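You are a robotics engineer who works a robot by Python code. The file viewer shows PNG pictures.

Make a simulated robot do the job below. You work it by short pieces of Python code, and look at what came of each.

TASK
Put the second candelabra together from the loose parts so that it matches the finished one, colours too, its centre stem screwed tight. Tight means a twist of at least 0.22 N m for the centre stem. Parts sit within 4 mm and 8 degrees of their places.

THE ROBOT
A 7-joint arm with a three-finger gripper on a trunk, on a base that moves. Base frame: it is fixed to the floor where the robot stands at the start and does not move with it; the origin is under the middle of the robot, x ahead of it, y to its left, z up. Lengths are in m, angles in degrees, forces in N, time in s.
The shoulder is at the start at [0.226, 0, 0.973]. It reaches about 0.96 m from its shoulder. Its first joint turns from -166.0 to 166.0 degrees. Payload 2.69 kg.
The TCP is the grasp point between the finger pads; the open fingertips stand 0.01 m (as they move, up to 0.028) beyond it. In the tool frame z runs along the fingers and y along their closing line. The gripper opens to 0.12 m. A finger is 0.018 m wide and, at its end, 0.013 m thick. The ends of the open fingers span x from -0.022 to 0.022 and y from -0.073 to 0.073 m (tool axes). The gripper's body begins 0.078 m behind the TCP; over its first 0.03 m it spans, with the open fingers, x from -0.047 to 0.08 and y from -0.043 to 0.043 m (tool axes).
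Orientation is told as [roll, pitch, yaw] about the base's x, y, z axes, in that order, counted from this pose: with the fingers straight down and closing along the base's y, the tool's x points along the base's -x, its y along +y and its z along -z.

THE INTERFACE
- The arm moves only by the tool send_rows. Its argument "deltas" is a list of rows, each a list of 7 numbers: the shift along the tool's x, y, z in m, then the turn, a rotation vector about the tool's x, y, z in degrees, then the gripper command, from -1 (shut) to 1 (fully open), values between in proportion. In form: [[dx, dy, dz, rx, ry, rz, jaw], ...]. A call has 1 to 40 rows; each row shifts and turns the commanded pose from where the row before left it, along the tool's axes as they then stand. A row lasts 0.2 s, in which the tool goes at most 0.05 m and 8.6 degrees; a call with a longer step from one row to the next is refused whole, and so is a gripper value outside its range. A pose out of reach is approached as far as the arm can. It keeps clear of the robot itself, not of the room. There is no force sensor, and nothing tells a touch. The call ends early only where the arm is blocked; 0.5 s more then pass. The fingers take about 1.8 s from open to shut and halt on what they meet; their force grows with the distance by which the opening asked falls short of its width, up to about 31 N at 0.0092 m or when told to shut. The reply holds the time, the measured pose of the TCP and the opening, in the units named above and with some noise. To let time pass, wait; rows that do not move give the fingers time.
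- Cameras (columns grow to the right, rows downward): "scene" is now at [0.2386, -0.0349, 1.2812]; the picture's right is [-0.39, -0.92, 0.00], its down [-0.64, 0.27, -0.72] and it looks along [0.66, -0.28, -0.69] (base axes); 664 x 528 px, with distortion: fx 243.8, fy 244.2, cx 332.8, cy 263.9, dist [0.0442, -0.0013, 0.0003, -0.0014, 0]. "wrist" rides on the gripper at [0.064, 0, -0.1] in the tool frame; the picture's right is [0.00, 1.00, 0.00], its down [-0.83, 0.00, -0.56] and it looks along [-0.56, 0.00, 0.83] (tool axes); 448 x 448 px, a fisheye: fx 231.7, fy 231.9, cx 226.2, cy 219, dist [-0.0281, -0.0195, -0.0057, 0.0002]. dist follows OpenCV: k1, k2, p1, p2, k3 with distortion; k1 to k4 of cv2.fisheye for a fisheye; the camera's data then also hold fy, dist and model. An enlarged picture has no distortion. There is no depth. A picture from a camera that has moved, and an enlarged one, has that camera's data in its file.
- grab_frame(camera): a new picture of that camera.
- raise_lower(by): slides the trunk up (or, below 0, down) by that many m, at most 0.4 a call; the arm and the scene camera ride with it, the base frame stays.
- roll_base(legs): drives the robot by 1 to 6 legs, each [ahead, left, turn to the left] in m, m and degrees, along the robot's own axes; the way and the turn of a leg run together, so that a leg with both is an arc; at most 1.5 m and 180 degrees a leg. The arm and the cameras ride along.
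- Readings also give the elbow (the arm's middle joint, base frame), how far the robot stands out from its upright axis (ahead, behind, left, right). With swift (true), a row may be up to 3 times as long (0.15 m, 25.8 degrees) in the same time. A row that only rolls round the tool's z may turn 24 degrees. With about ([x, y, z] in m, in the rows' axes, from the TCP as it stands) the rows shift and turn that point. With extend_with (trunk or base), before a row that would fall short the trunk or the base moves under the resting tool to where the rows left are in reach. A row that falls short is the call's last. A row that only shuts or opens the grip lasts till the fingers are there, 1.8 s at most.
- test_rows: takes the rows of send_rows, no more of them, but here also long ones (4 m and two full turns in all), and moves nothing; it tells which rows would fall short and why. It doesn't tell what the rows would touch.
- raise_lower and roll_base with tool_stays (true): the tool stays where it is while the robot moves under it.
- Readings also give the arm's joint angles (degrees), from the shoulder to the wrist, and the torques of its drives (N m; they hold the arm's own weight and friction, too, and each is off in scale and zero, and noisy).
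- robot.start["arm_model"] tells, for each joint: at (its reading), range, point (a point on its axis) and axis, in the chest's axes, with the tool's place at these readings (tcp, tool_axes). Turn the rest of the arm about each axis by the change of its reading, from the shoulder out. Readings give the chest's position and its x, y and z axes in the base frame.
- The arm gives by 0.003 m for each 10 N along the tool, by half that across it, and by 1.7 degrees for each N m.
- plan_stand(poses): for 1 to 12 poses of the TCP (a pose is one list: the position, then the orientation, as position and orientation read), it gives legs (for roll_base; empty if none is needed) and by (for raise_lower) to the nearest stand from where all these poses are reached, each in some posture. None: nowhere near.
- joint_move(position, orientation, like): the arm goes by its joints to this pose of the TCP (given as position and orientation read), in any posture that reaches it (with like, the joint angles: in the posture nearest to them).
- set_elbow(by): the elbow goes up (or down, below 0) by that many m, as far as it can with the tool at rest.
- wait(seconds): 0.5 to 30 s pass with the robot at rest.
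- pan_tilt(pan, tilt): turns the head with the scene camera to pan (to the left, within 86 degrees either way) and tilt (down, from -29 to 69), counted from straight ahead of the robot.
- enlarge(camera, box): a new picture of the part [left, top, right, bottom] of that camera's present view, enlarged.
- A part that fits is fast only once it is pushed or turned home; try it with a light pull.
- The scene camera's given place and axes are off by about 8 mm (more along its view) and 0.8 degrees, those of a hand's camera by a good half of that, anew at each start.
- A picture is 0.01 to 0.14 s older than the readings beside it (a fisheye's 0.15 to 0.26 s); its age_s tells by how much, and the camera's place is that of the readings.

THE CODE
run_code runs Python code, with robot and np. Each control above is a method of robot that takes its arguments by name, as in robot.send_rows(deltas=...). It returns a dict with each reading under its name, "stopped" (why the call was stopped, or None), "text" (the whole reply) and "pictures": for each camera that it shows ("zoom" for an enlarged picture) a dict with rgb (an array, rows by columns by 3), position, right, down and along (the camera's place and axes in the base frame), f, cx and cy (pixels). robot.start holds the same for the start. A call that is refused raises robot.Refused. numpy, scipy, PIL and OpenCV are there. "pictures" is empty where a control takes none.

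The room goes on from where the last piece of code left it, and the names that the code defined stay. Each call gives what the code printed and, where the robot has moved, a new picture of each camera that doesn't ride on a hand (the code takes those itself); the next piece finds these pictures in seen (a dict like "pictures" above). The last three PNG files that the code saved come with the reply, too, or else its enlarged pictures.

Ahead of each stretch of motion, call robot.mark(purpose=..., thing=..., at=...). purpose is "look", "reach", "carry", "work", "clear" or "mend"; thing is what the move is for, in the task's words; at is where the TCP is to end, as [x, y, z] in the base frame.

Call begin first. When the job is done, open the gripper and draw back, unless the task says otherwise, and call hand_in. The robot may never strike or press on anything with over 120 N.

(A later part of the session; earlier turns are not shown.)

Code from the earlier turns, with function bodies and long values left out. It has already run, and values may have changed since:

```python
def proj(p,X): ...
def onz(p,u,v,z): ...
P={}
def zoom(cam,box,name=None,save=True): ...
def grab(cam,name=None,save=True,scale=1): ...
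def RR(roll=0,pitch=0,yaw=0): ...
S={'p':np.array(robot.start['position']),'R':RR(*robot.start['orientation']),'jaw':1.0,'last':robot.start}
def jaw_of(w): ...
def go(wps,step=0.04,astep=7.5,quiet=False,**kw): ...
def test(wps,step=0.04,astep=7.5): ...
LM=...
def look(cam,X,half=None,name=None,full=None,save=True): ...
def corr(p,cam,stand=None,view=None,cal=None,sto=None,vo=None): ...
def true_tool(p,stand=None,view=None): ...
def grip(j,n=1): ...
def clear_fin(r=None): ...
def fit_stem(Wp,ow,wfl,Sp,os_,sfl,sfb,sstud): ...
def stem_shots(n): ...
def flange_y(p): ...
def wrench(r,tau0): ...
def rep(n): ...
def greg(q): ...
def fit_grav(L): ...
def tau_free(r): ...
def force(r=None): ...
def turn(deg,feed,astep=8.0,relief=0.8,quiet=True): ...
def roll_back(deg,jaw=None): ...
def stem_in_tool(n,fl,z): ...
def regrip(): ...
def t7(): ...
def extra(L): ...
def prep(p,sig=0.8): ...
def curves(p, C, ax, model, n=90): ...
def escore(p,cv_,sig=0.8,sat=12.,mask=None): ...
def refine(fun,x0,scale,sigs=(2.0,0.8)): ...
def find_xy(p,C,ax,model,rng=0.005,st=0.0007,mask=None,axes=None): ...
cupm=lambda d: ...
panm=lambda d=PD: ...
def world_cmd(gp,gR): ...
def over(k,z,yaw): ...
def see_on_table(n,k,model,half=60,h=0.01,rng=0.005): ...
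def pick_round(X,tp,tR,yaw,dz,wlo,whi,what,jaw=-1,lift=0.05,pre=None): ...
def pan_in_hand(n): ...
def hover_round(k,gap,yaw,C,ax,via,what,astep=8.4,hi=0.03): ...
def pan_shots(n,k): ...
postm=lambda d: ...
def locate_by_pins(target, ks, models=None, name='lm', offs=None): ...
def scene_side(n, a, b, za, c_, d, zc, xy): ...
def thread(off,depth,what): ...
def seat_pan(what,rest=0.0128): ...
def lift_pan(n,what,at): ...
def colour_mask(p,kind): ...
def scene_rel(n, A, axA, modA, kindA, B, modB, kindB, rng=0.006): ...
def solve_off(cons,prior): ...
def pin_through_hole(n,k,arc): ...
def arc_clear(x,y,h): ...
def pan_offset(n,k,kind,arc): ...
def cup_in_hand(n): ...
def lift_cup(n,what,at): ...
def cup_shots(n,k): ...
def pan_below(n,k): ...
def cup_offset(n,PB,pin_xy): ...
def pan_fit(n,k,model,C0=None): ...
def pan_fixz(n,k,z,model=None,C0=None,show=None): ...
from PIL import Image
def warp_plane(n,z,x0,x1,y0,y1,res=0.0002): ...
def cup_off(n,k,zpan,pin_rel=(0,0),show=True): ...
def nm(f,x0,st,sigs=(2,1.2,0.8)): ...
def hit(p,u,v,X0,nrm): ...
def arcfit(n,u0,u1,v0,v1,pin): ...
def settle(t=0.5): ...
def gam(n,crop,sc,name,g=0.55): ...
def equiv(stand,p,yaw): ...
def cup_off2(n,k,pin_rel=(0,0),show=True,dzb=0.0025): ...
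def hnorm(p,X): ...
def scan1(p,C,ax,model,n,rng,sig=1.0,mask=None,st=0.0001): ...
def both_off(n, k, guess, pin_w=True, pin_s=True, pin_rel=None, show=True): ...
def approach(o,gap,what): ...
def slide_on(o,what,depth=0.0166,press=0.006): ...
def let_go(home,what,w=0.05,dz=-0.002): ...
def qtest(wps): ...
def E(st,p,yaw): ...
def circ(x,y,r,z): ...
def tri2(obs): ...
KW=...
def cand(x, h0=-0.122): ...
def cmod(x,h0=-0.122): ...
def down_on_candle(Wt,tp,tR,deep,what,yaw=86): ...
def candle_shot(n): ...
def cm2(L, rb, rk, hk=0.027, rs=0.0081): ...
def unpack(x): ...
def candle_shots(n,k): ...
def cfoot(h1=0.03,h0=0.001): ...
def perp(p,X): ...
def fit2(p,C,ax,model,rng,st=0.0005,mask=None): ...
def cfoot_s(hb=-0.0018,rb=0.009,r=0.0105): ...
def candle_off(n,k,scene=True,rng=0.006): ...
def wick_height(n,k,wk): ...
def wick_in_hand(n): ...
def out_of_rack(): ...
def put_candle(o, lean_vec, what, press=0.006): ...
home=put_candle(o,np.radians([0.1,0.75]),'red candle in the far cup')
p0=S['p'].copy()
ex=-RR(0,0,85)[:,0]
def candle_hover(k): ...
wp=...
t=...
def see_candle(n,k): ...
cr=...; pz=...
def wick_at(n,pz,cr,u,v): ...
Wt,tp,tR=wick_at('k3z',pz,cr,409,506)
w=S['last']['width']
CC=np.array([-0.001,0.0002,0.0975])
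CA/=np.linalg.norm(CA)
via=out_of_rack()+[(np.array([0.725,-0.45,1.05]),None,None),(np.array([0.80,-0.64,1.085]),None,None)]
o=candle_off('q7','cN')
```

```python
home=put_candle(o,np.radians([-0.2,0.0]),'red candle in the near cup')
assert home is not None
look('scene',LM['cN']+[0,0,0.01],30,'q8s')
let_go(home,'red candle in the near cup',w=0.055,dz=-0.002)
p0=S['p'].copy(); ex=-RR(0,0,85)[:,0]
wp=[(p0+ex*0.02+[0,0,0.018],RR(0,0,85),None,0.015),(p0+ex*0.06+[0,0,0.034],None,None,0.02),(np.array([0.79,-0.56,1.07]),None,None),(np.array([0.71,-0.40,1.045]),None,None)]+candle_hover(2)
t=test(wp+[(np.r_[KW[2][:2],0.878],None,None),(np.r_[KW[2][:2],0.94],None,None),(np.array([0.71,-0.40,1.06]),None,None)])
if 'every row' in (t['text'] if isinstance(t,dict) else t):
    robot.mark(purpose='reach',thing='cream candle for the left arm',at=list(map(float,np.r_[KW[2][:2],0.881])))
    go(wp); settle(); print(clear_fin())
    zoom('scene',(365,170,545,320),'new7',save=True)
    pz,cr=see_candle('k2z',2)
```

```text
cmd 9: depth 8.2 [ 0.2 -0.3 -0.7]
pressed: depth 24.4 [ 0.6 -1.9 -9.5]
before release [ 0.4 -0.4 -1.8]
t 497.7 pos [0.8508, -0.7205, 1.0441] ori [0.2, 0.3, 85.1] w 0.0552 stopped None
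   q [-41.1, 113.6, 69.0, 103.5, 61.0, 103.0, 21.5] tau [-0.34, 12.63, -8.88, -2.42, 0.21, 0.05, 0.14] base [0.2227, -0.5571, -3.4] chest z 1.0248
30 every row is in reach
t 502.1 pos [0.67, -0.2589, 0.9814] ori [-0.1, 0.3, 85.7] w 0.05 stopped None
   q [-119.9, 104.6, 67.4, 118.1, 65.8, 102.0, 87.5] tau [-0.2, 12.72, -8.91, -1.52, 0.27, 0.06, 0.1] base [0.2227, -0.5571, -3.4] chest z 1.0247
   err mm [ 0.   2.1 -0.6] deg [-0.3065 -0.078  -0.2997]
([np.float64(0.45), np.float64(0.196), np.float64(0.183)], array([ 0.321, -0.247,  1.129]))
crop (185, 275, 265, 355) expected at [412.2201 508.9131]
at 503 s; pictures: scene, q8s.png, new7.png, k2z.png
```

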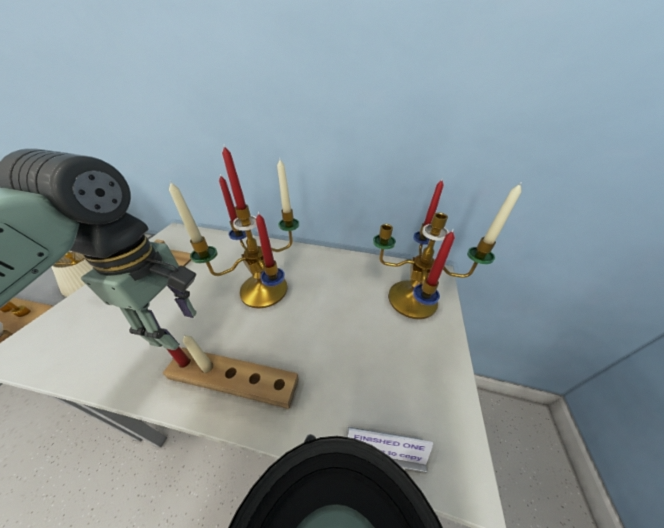

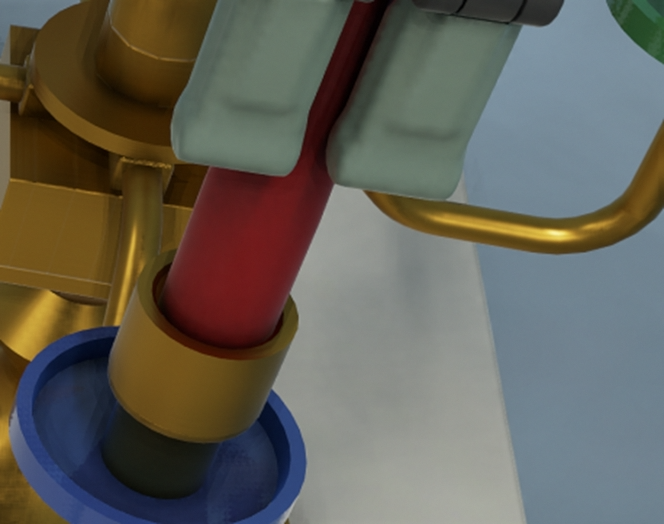

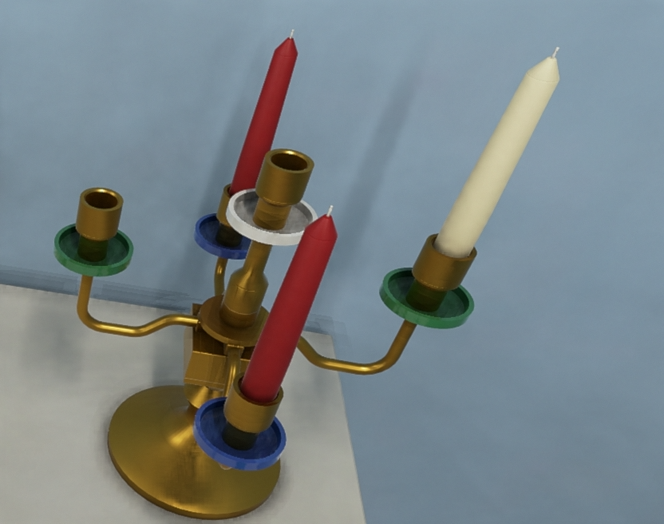

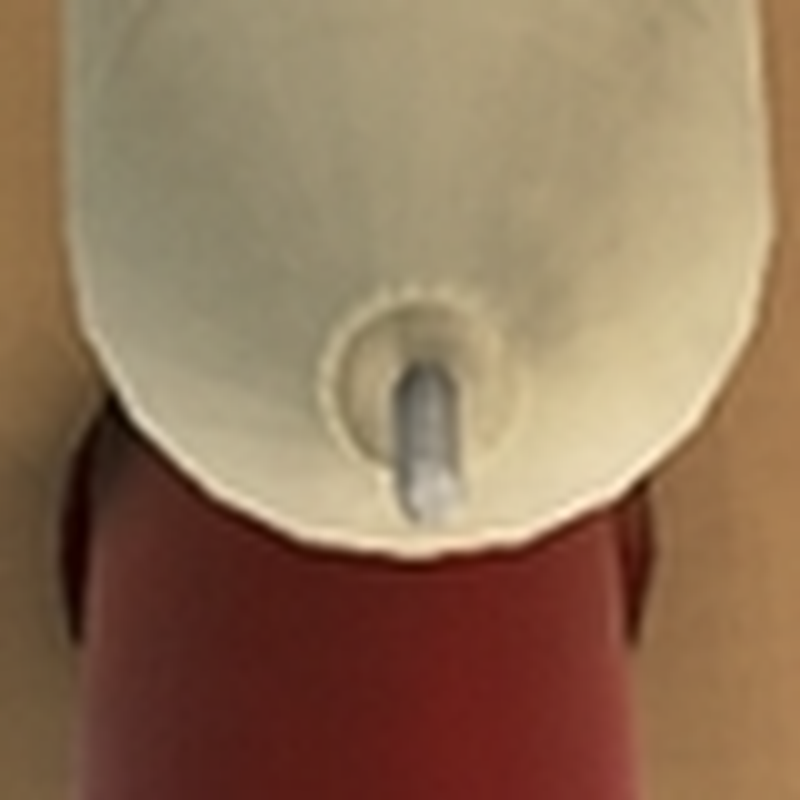

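```python
wick_height('new7','cN',(331,207))
Wt,tp,tR=wick_at('k2z',pz,cr,432,496)
down_on_candle(Wt,tp,tR,0.055,'cream candle for the left arm')
wick_in_hand('k2g')
```

```text
cN [ 0.8512 -0.7192  0.9652] 0.73 wick above cup top 131.1 side 1.1
[ 0.6696 -0.2613  0.9357] [ 1.7  0.8 46.5]
[0.6692, -0.2614, 0.8785] [-0.1, 0.2, 85.7] [-0.  -0.   0.1]
at 505 s; pictures: scene, k2g.png
```

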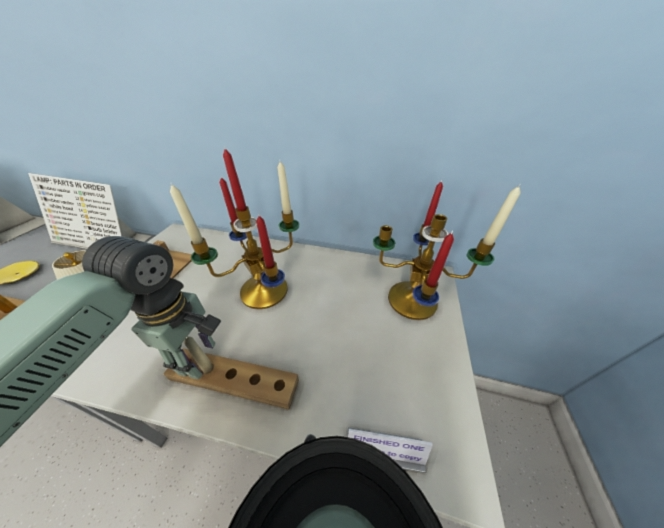

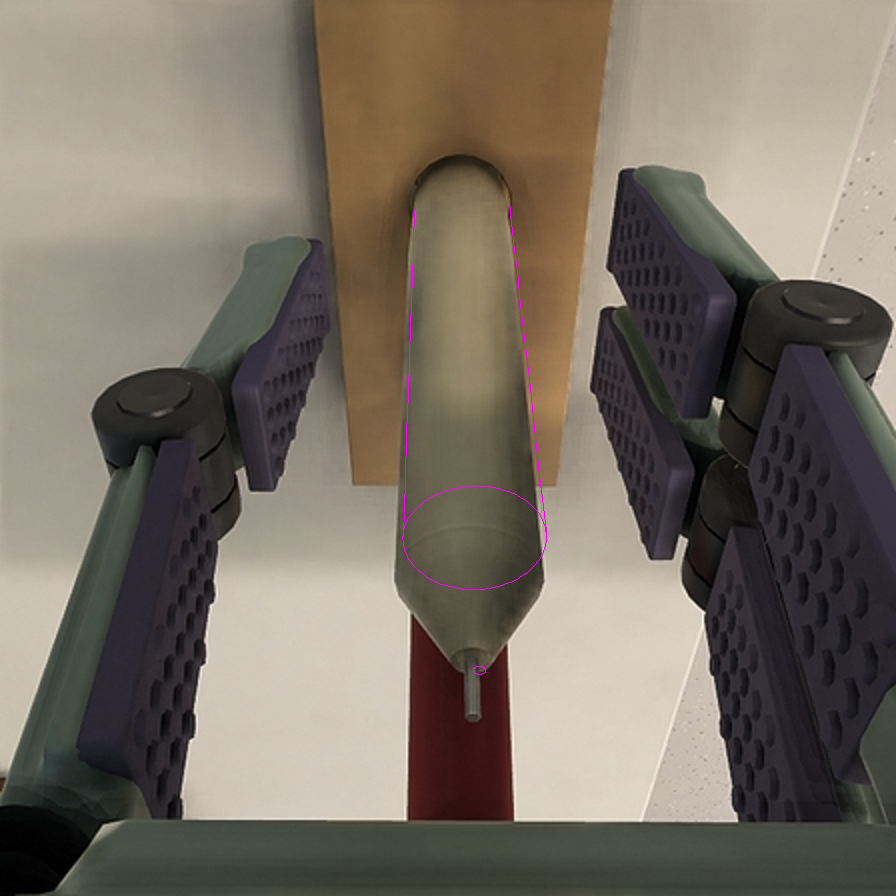

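```python
grip(-1); w=S['last']['width']; assert 0.015<w<0.022
CC=np.array([-0.0005,0.0005,0.0925]); CA=np.array([0.003,-0.003,-1.0]); CA/=np.linalg.norm(CA)
via=out_of_rack()+[(np.array([0.70,-0.40,1.05]),None,None),(np.array([0.79,-0.55,1.115]),None,None),(np.array([0.90,-0.605,1.128]),None,None)]
hover_round('cL',0.012,85,CC,CA,via,'cream candle to the left arm',hi=0.007)
settle()
candle_shots('q9','cL')
o=candle_off('q9','cL',scene=False)
Image.fromarray(P['q9s']['rgb']).resize((1328,1048),Image.LANCZOS).save('q9s.png')
```

```text
t 505.7 pos [0.6692, -0.2615, 0.8784] ori [-0.1, 0.3, 85.7] w 0.0175 stopped None
   q [-119.9, 91.6, 76.4, 125.6, 80.6, 100.0, 84.3] tau [-0.24, 12.29, -9.13, 0.17, 0.27, 0.06, 0.14] base [0.2227, -0.5571, -3.4] chest z 1.0279
22 every row is in reach
t 510.6 pos [0.9694, -0.6206, 1.1221] ori [-0.1, -0.1, 85.3] w 0.0175 stopped None
   q [-40.6, 121.0, 76.3, 72.6, 62.8, 110.3, 50.9] tau [-0.43, 15.59, -8.07, -2.21, 0.22, 0.14, 0.18] base [0.2227, -0.5571, -3.4] chest z 1.0251
   err mm [ 1.4033 -0.3489  0.6317] deg [ 0.1739 -0.0308  0.1713]
([np.float64(0.191), np.float64(0.19), np.float64(0.261)], array([ 0.709, -0.414,  1.218]))
wrist alone [ 1.04  0.45 14.21] scores 0.75 0.49 foot vs model [ 0.42 -0.06 -0.02] 
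offset mm [ 1.04  0.45 14.21] res [0. 0. 0.] tilt [ 0.   -0.24]
at 511 s; pictures: scene, q9.png, q9s.png
```

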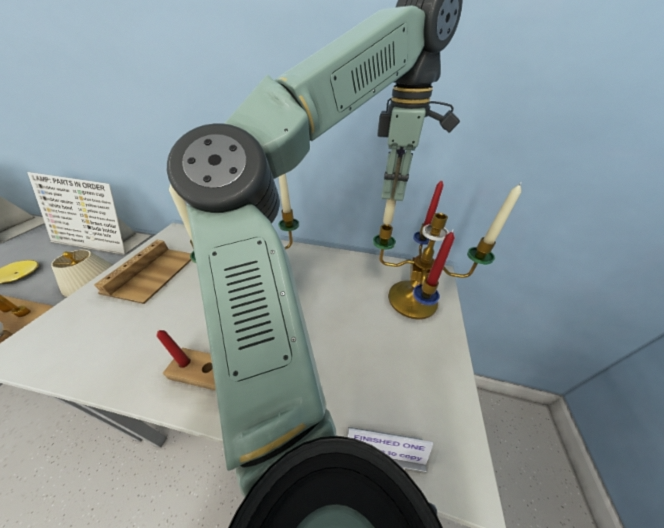

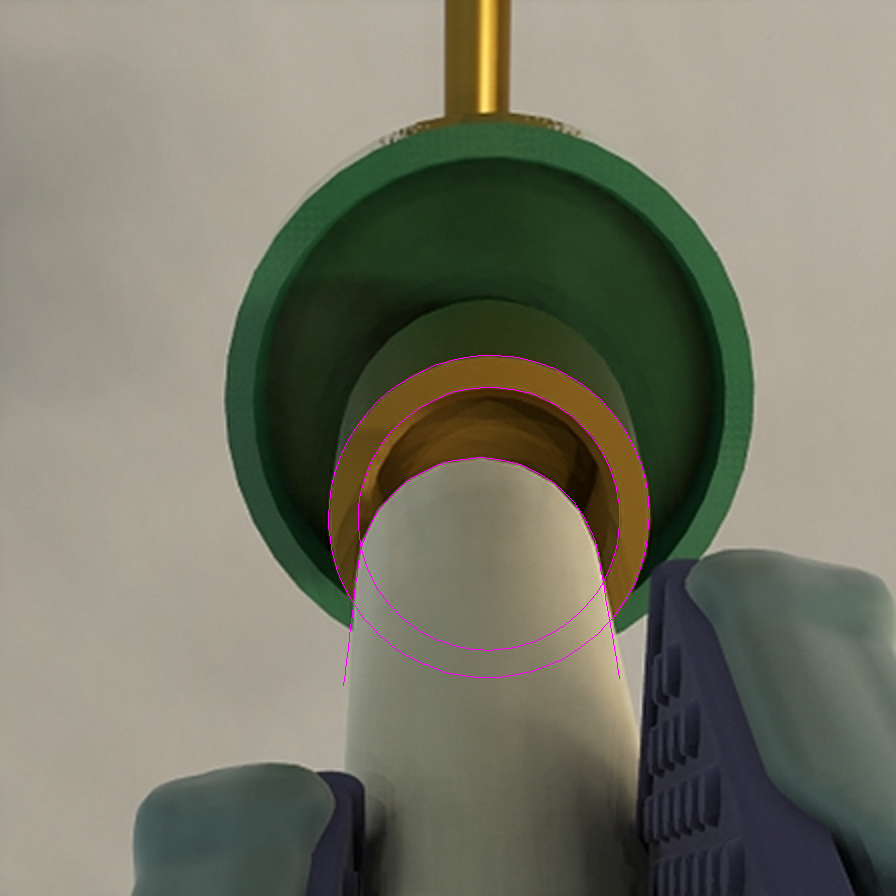

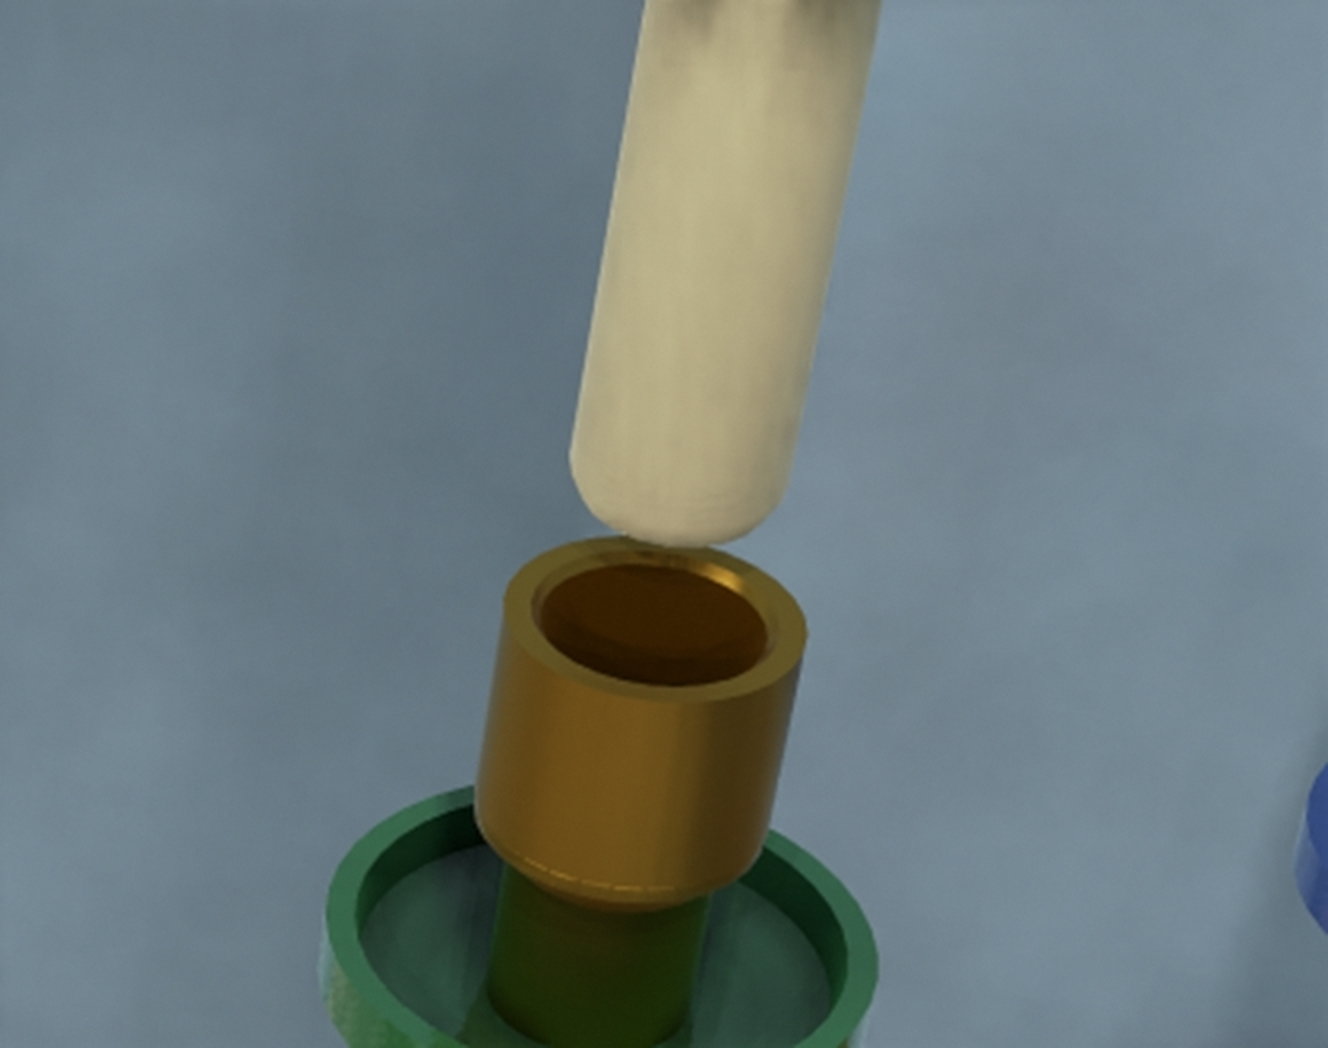

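```python
o=candle_off('q9','cL',scene=True)
assert np.linalg.norm(o[:2]-[0.001,0.0003])<0.001 and 0.012<o[2]<0.017
home=put_candle(o,np.radians([0.0,-0.1]),'cream candle in the left cup')
assert home is not None
look('scene',LM['cL']+[0,0,0.01],30,'q10s')
let_go(home,'cream candle in the left cup',w=0.055,dz=-0.002)
p0=S['p'].copy(); ex=-RR(0,0,85)[:,0]
wp=[(p0+ex*0.015+[0,0,0.02],RR(0,0,85),None,0.015),(p0+ex*0.055+[0,0,0.036],None,None,0.02),(np.array([0.86,-0.545,1.115]),None,None),(np.array([0.75,-0.48,1.08]),None,None),(np.array([0.70,-0.36,1.05]),None,None)]+candle_hover(1)
t=test(wp+[(np.r_[KW[1][:2],0.87],None,None),(np.r_[KW[1][:2],0.94],None,None),(np.array([0.70,-0.38,1.06]),None,None)])
if 'every row' in (t['text'] if isinstance(t,dict) else t):
    robot.mark(purpose='reach',thing='red candle for the centre',at=list(map(float,np.r_[KW[1][:2],0.874])))
    go(wp); settle(); print(clear_fin())
    zoom('scene',(360,165,545,320),'new8',save=True)
    pz,cr=see_candle('k1z',1)
```

```text
wrist alone [ 1.04  0.45 14.21] scores 0.75 0.49 foot vs model [ 0.42 -0.06 -0.02] scene scores 0.59 0.64, lean to the right by scene 0.15 deg
offset mm [ 1.03  0.22 14.86] res [ 0.   -0.04  0.64 -0.01  0.02] tilt [ 0.   -0.24]
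cmd 9: depth 10.6 [ 0.  -0.2 -0.3]
pressed: depth 21.9 [ -1.4   0.4 -13.9]
before release [-0.4  0.5 -8.2]
t 515.0 pos [0.9675, -0.6204, 1.0834] ori [-0.2, 0.0, 85.2] w 0.0552 stopped None
   q [-43.1, 118.1, 76.8, 78.9, 63.8, 106.5, 48.6] tau [-0.25, 16.07, -8.58, -1.96, 0.22, 0.03, 0.13] base [0.2227, -0.5571, -3.4] chest z 1.0246
33 every row is in reach
t 519.8 pos [0.6763, -0.2048, 0.9822] ori [-0.2, -0.1, 85.8] w 0.0496 stopped None
   q [-118.7, 105.2, 71.0, 109.5, 69.0, 101.9, 95.2] tau [-0.41, 12.98, -8.88, -1.09, 0.32, -0.01, 0.1] base [0.2227, -0.5571, -3.4] chest z 1.0246
   err mm [2.  0.9 0.2] deg [ 0.0854 -0.2066 -0.2002]
([np.float64(0.449), np.float64(0.184), np.float64(0.17)], array([ 0.328, -0.246,  1.13 ]))
crop (187, 279, 267, 359) expected at [405.3497 511.5378]
at 520 s; pictures: scene, q10s.png, new8.png, k1z.png
```

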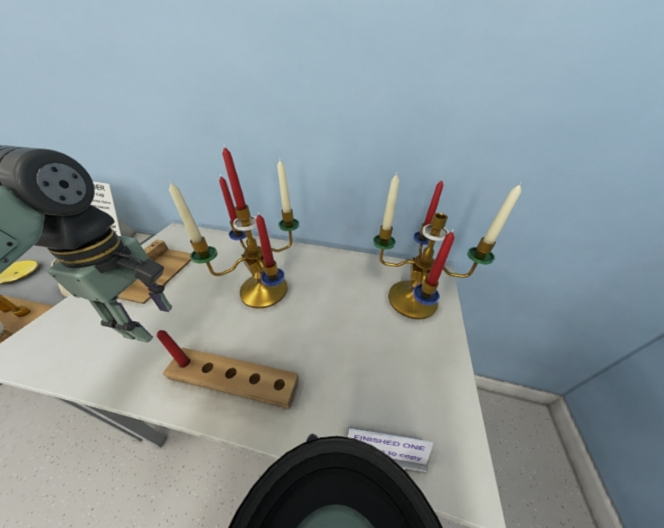

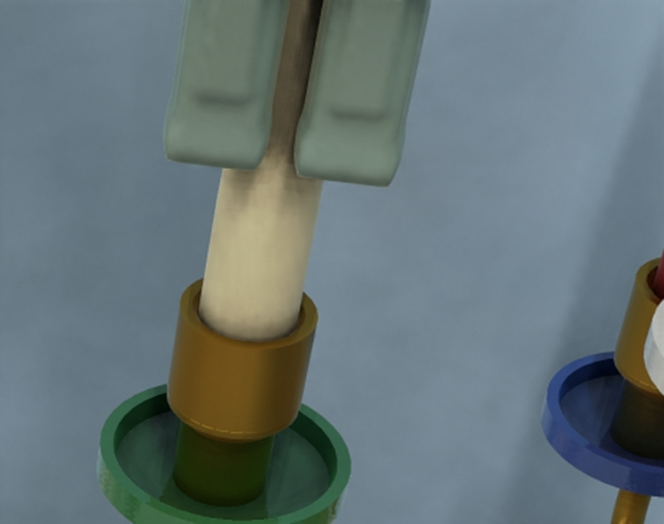

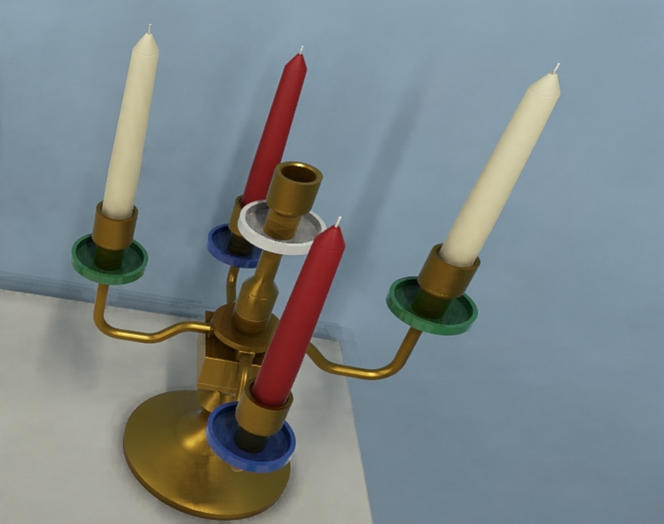

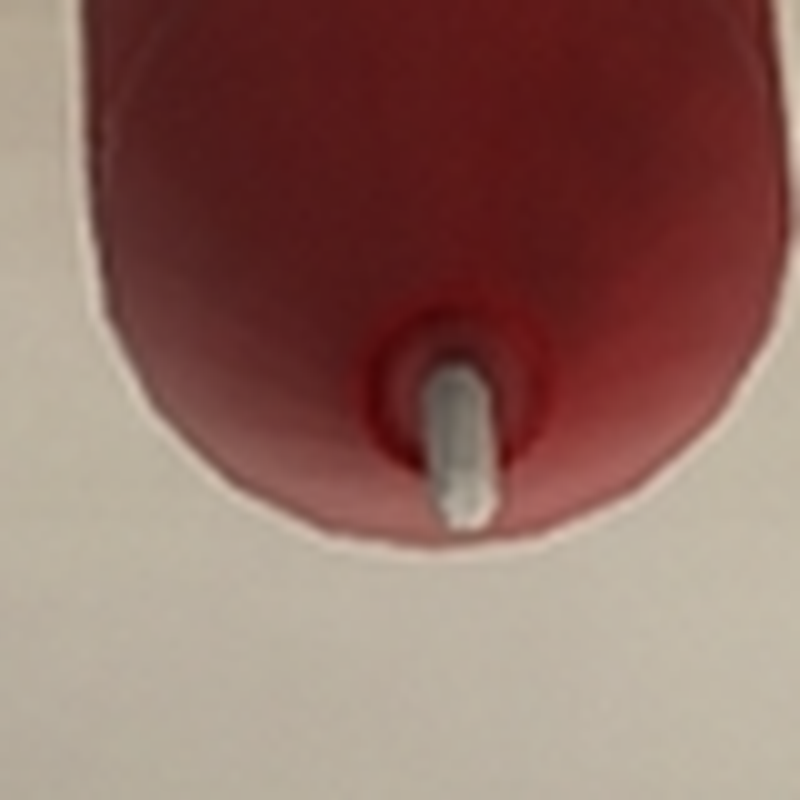

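```python
wick_height('new8','cL',(150,24))
Wt,tp,tR=wick_at('k1z',pz,cr,466,503)
down_on_candle(Wt,tp,tR,0.062,'red candle for the centre')
wick_in_hand('k1g')
tp,tR=true_tool(P['k1g'],None); print(np.round(tR.T@(Wt-tp)*1000,1))
```

```text
cL [ 0.9684 -0.6191  1.0145] 0.64 wick above cup top 131.8 side -0.2
[ 0.673  -0.2058  0.9357] [ 0.3  3.6 45.7]
[0.6709, -0.2061, 0.8756] [0.2, 0.3, 85.8] [-0.1 -0.1  0.1]
[ -0.5  -1.9 -61.3]
at 522 s; pictures: scene, k1g.png
```

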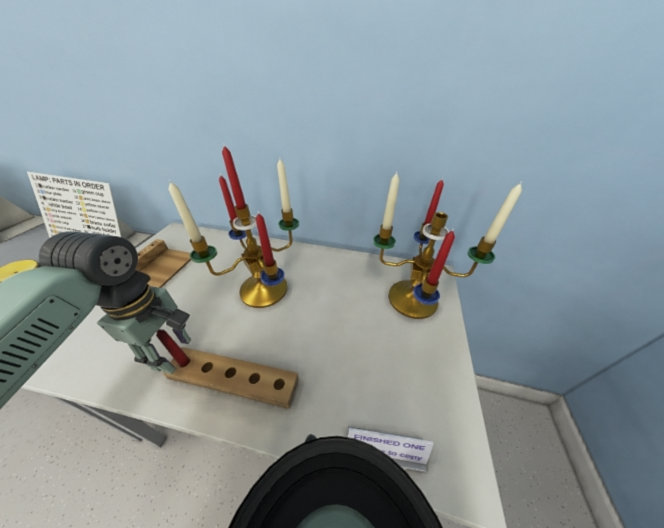

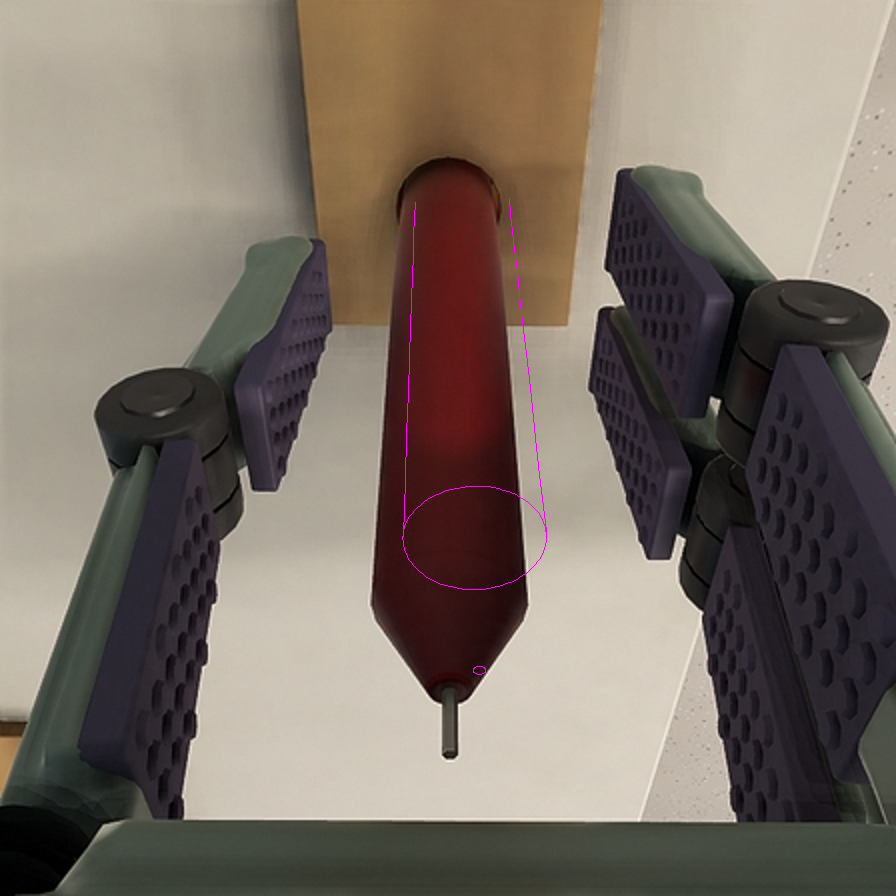

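```python
go([(S['p']-S['R'][:,1]*0.0024,None,jaw_of(0.035))],quiet=True)
grip(-1); w=S['last']['width']; assert 0.015<w<0.022
settle(); wick_in_hand('k1h')
CC=np.array([-0.0005,0.0003,0.0905]); CA=np.array([0.002,-0.002,-1.0]); CA/=np.linalg.norm(CA)
via=out_of_rack()+[(np.array([0.70,-0.38,1.06]),None,None),(np.array([0.77,-0.53,1.135]),None,None),(np.array([0.85,-0.605,1.165]),None,None),(np.array([0.91,-0.672,1.165]),None,None)]
t=test(via+[(np.array([0.961,-0.73,1.163]),RR(0,0,85),None),(np.array([0.961,-0.73,1.125]),None,None),(np.array([0.965,-0.685,1.163]),None,None),(np.array([0.87,-0.665,1.165]),None,None)])
```

```text
t 524.0 pos [0.6748, -0.2047, 0.8748] ori [0.2, 0.3, 85.8] w 0.0184 stopped None
   q [-119.5, 94.9, 79.2, 115.9, 80.5, 97.7, 93.6] tau [-0.22, 13.75, -9.83, 0.21, 0.25, 0.06, 0.14] base [0.2227, -0.5571, -3.4] chest z 1.0211
30 every row is in reach
at 525 s; pictures: scene, k1h.png
```

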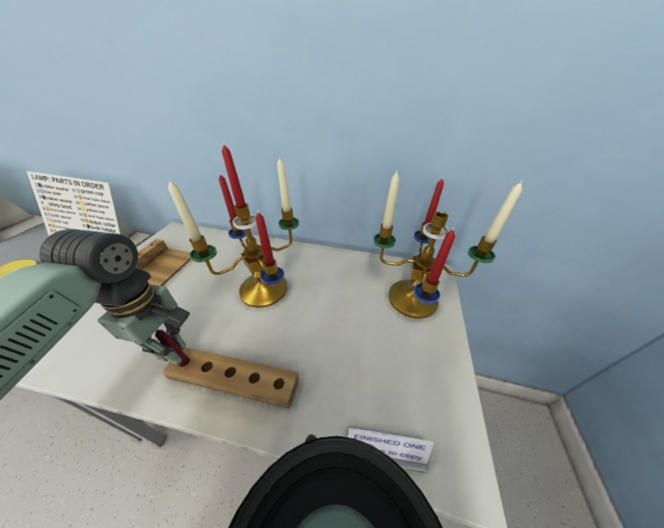

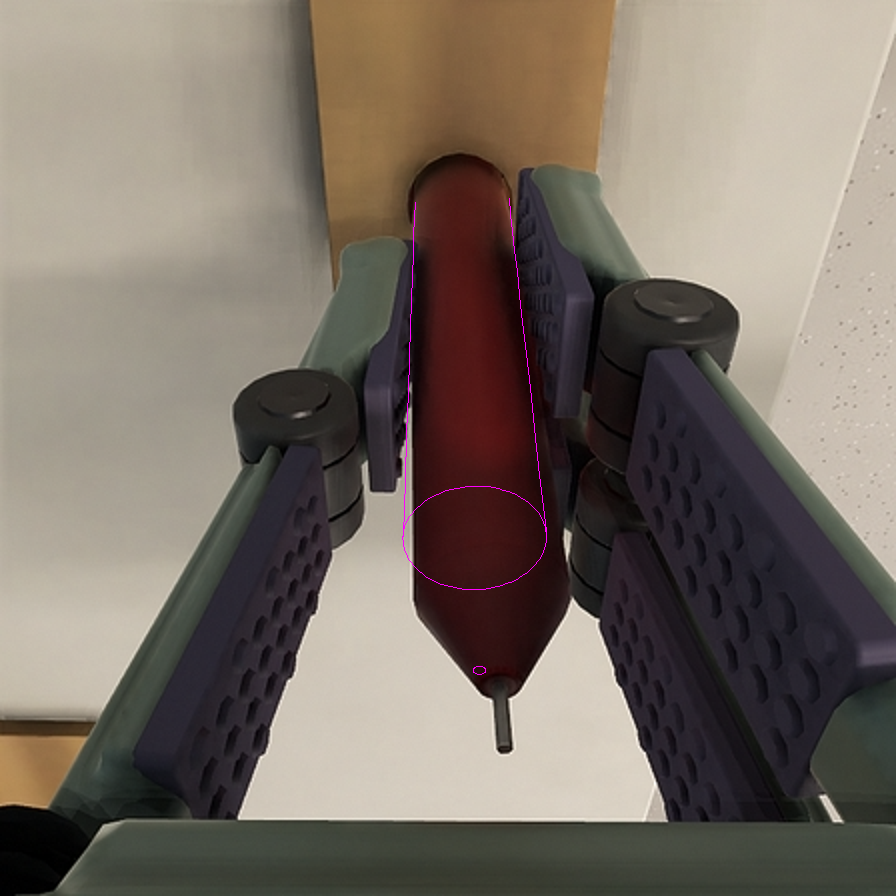

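```python
CC=np.array([0.001,-0.0003,0.0905]); CA=np.array([0.0,0.017,-1.0]); CA/=np.linalg.norm(CA)
hover_round('cC',0.010,85,CC,CA,via,'red candle to the centre cup',hi=0.005)
settle()
candle_shots('q11','cC')
wick_in_hand('k1i')
o=candle_off('q11','cC')
```

```text
25 every row is in reach
t 530.0 pos [0.9601, -0.7277, 1.1575] ori [0.7, 0.1, 84.7] w 0.0184 stopped None
   q [-23.4, 123.3, 77.6, 61.6, 63.5, 115.2, 44.3] tau [-0.08, 17.06, -6.76, -1.95, 0.21, 0.17, 0.15] base [0.2227, -0.557, -3.4] chest z 1.0252
   err mm [-1.0717  1.2134 -0.8167] deg [-0.0883 -0.027  -0.1118]
([np.float64(0.22), np.float64(0.22), np.float64(0.367)], array([ 0.738, -0.499,  1.229]))
wrist alone [-1.6   0.83  7.7 ] scores 0.7 0.45 foot vs model [-0.01  0.54  0.18] scene scores 0.50 0.68, lean to the right by scene 0.39 deg
offset mm [-1.63  0.35  8.85] res [-0.01 -0.12  1.16 -0.03  0.01] tilt [-0.29 -0.05]
at 530 s; pictures: scene, k1i.png, q11.png, q11s.png
```

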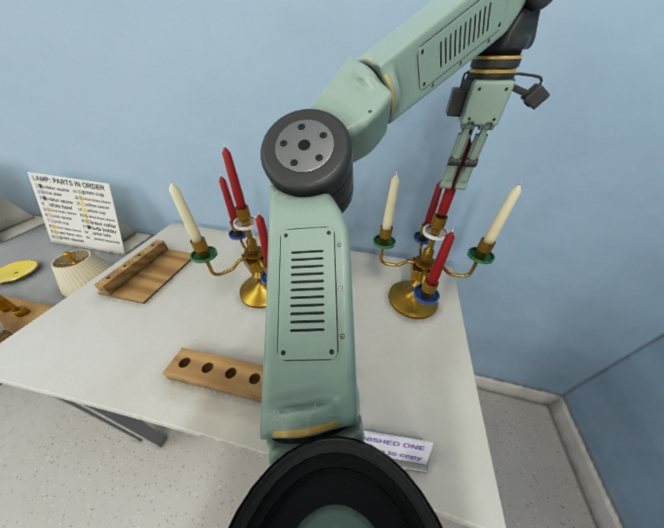

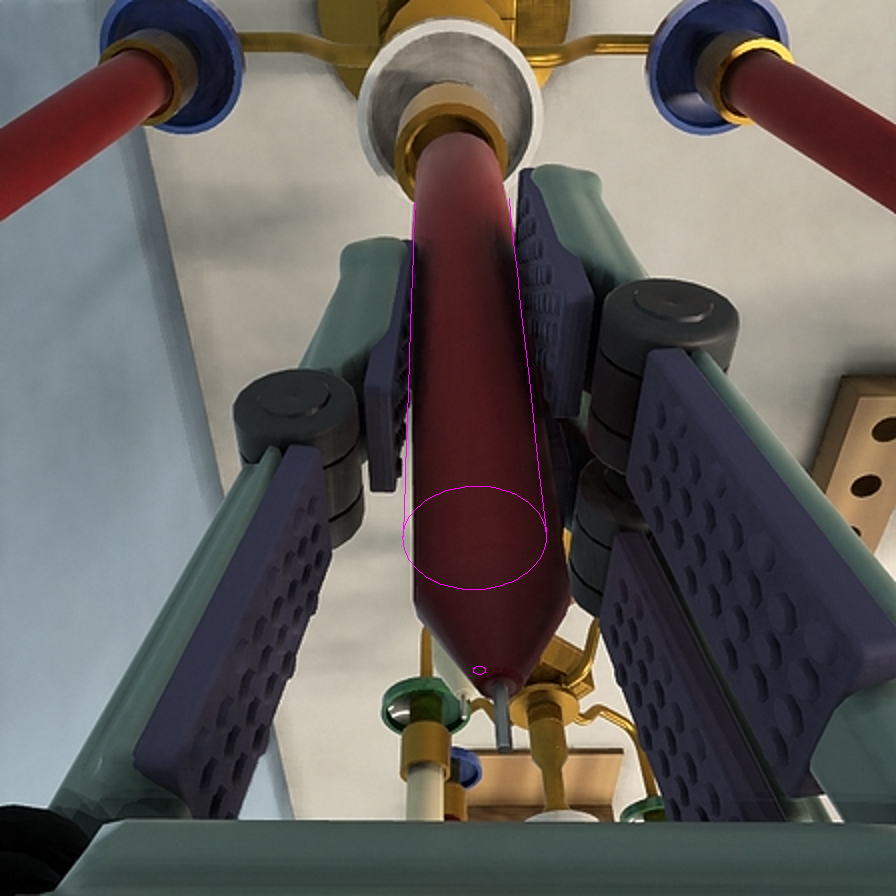

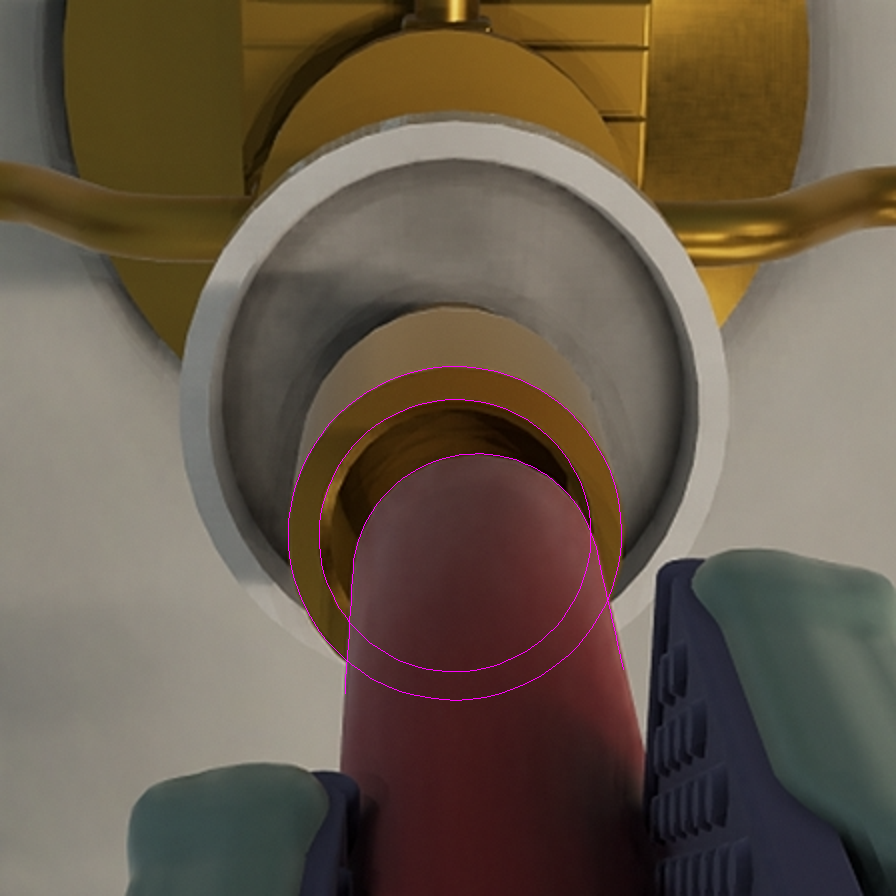

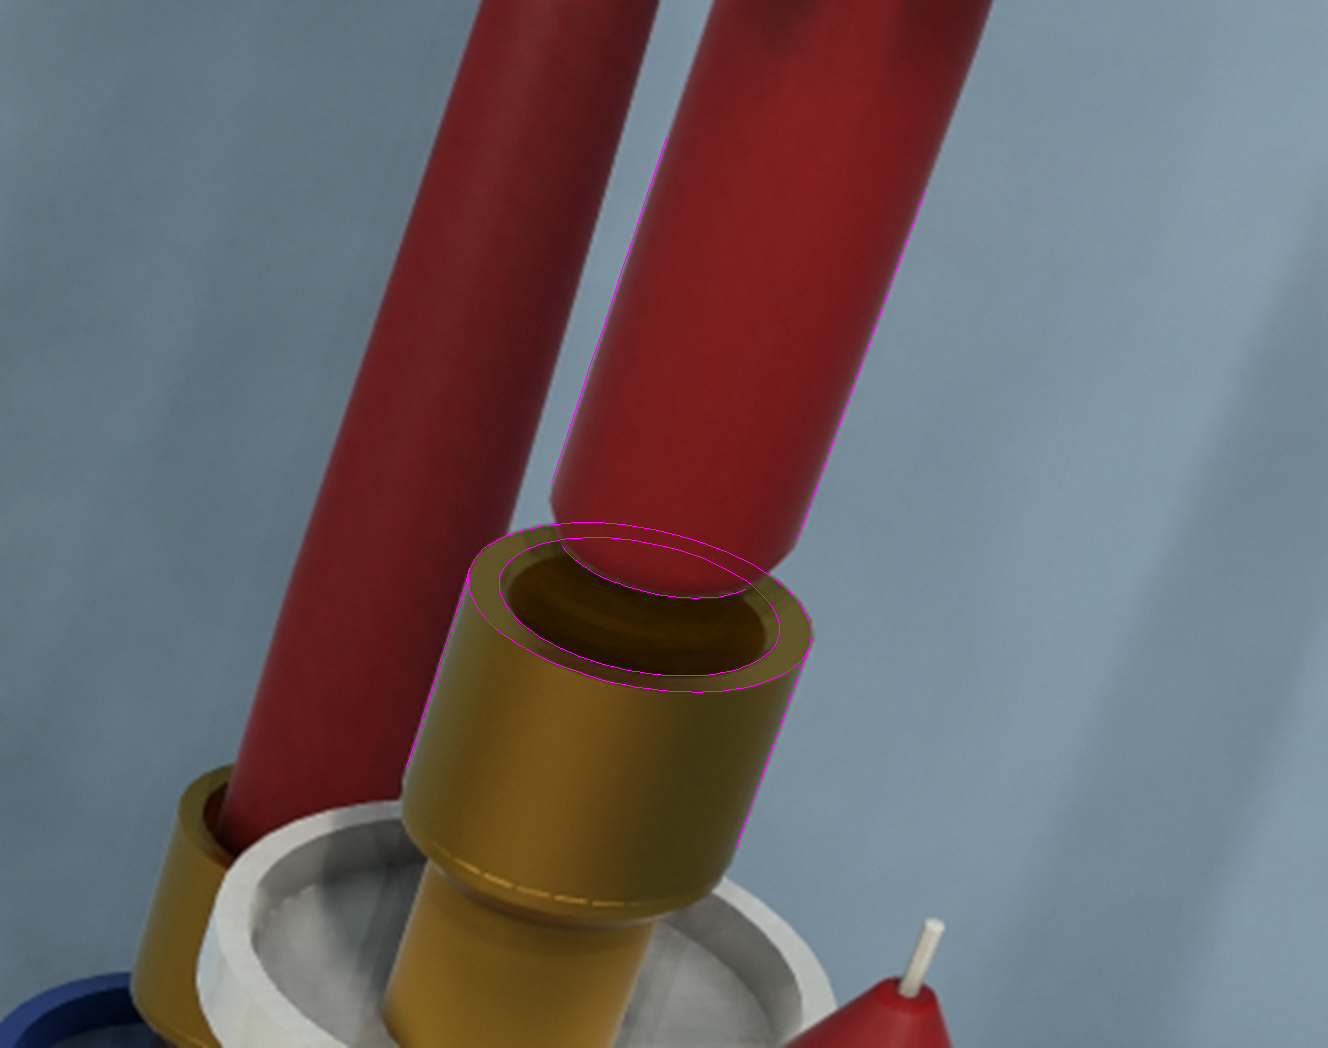

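```python
zm=S['last']['position'][2]-o[2]+0.0018
home=put_candle(o,np.radians([-0.29,-0.25]),'red candle in the centre cup',press=0.012)
assert home is not None
look('scene',LM['cC']+[0,0,0.0],30,'q12s')
robot.mark(purpose='work',thing='light pull on the centre candle',at=list(map(float,home+[0,0,0.004])))
go([(home+[0,0,0.004],None,None,0.008)],quiet=True)
print('pull: depth',round((zm-S['last']['position'][2])*1000,1),np.round(force(),1))
look('scene',LM['cC']+[0,0,0.0],30,'q13s')
```

```text
cmd 9: depth 8.5 [ 0.1  0.2 -0.4]
pressed: depth 22.0 [ -1.9  -1.1 -25.2]
pull: depth 18.2 [0.3 0.  0.7]
at 534 s; pictures: scene, q12s.png, q13s.png
```

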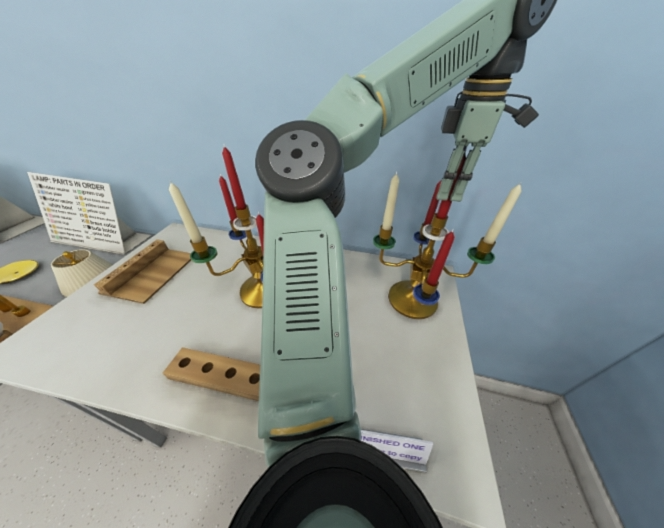

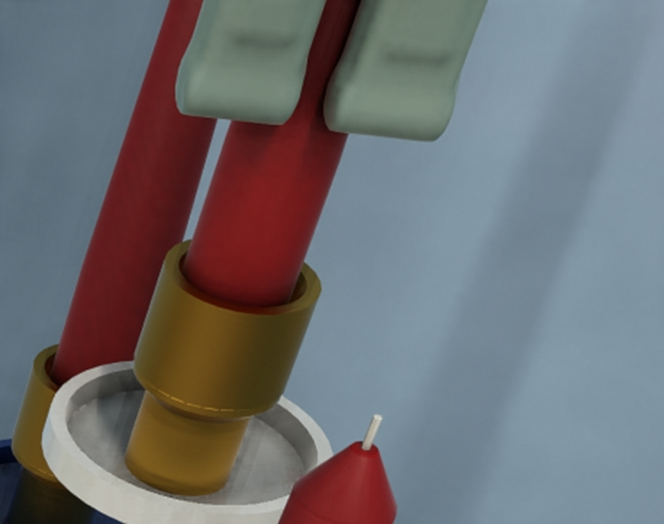

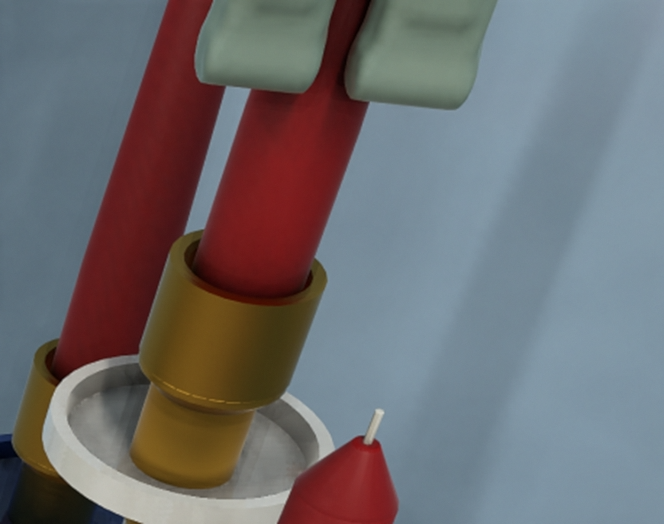

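```python
let_go(home,'red candle in the centre cup',w=0.055,dz=-0.0015)
p0=S['p'].copy(); ex=-RR(0,0,85)[:,0]
T=np.array([0.70,-0.42,1.08])
wp=[(p0+ex*0.015+[0,0,0.02],RR(0,0,85),None,0.012),(p0+ex*0.046+[0,0,0.036],None,None,0.015),(np.array([0.91,-0.672,1.167]),None,None,0.025),(np.array([0.85,-0.605,1.165]),None,None),(np.array([0.77,-0.53,1.135]),None,1.0),(T,RR(0,0,95),1.0)]
t=test(wp)
if 'every row' in (t['text'] if isinstance(t,dict) else t):
    robot.mark(purpose='clear',thing='the finished second candelabra',at=list(map(float,T)))
    go(wp); settle(1.0); print(clear_fin(),S['last']['width'])
    zoom('scene',(340,130,570,330),'end1',save=True)
```

```text
before release [-0.2  0.1 -4.3]
t 535.4 pos [0.9628, -0.7285, 1.1279] ori [0.8, 0.5, 84.7] w 0.0547 stopped None
   q [-25.5, 120.7, 77.6, 66.6, 63.8, 112.2, 42.3] tau [-0.13, 16.82, -7.53, -1.75, 0.21, 0.08, 0.14] base [0.2227, -0.5571, -3.4] chest z 1.0242
19 every row is in reach
t 539.7 pos [0.6986, -0.4206, 1.078] ori [0.1, 0.2, 94.8] w 0.1202 stopped None
   q [-102.6, 110.4, 49.8, 121.6, 49.1, 109.4, 48.2] tau [0.11, 10.5, -6.66, -3.8, 0.13, 0.15, 0.1] base [0.2227, -0.5571, -3.4] chest z 1.0253
   err mm [-1.4 -0.6 -2. ] deg [-0.2078  0.0826 -0.2002]
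([np.float64(0.418), np.float64(0.268), np.float64(0.16)], array([ 0.42 , -0.242,  1.173])) 0.1202
at 541 s; pictures: scene, end1.png
```

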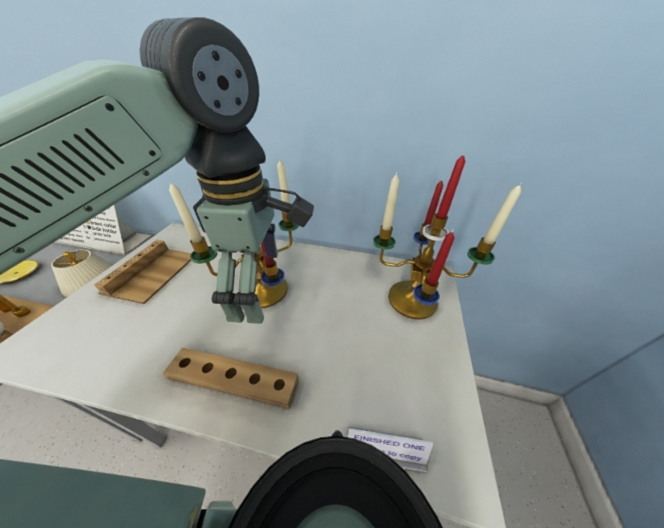

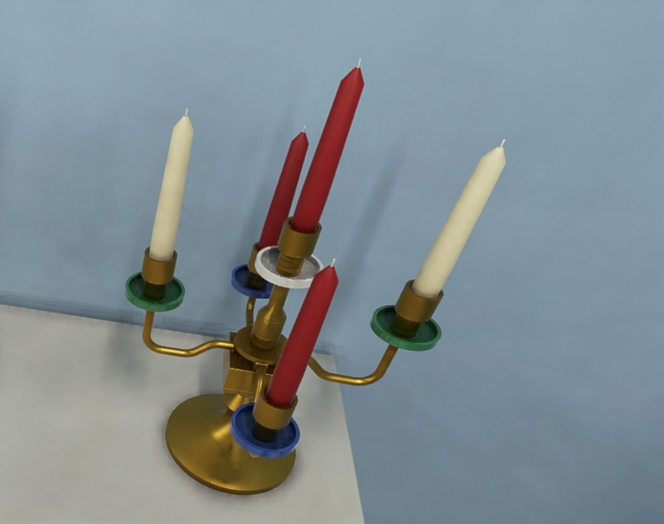

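```python
for k,wk in (('cL',(187,109)),('cF',(304,127)),('cC',(360,59)),('cN',(334,259)),('cR',(504,139))):
    wick_height('end1',k,wk)
zoom('scene',(395,235,465,291),'end2',save=True)
zoom('scene',(368,205,503,312),'end3',save=True)
grab('wrist','endw',2)
```

```text
cL [ 0.9688 -0.619   1.0152] 0.64 wick above cup top 130.7 side 0.4
cF [ 1.072  -0.7373  0.9668] 0.57 wick above cup top 130.9 side 0.3
cC [ 0.9619 -0.7292  1.0591] 0.67 wick above cup top 131.9 side 0.7
cN [ 0.8512 -0.7192  0.9653] 0.75 wick above cup top 131.6 side 1.2
cR [ 0.951  -0.8399  1.0133] 0.62 wick above cup top 132.8 side 0.9
at 541 s; pictures: end2.png, end3.png, endw.png
```

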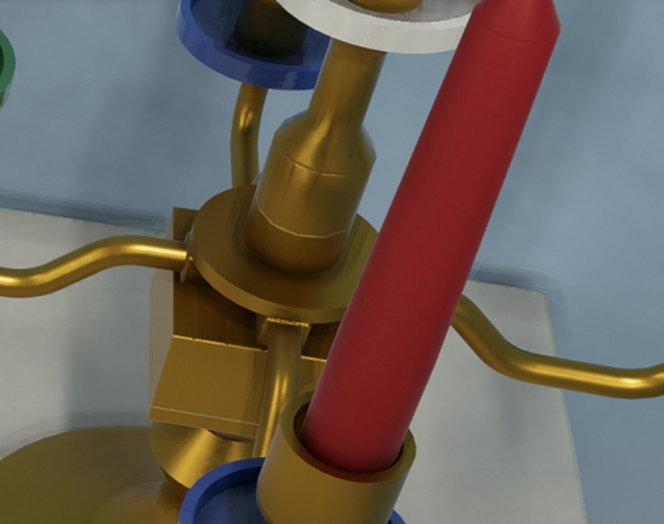

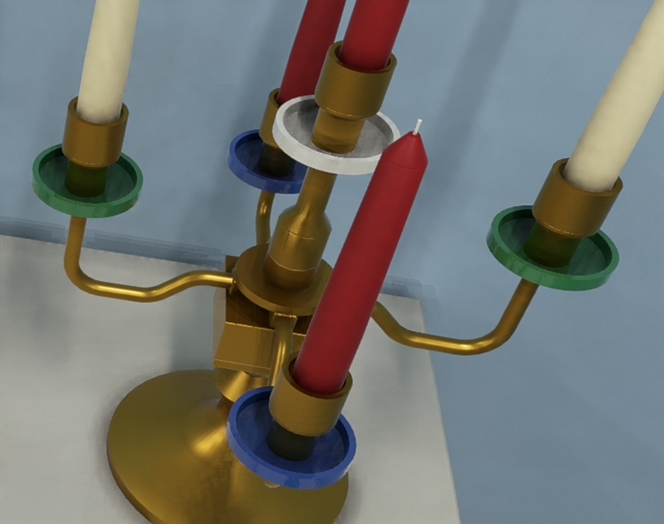

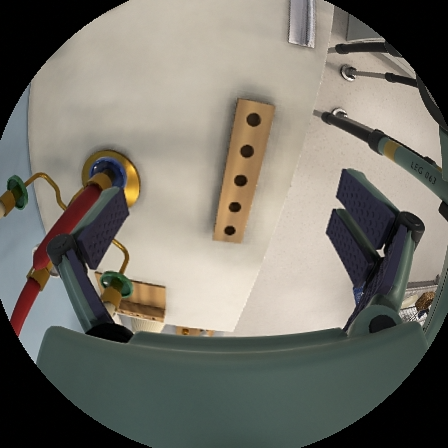

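Request:
hand_in()

```text
Handed in.
```

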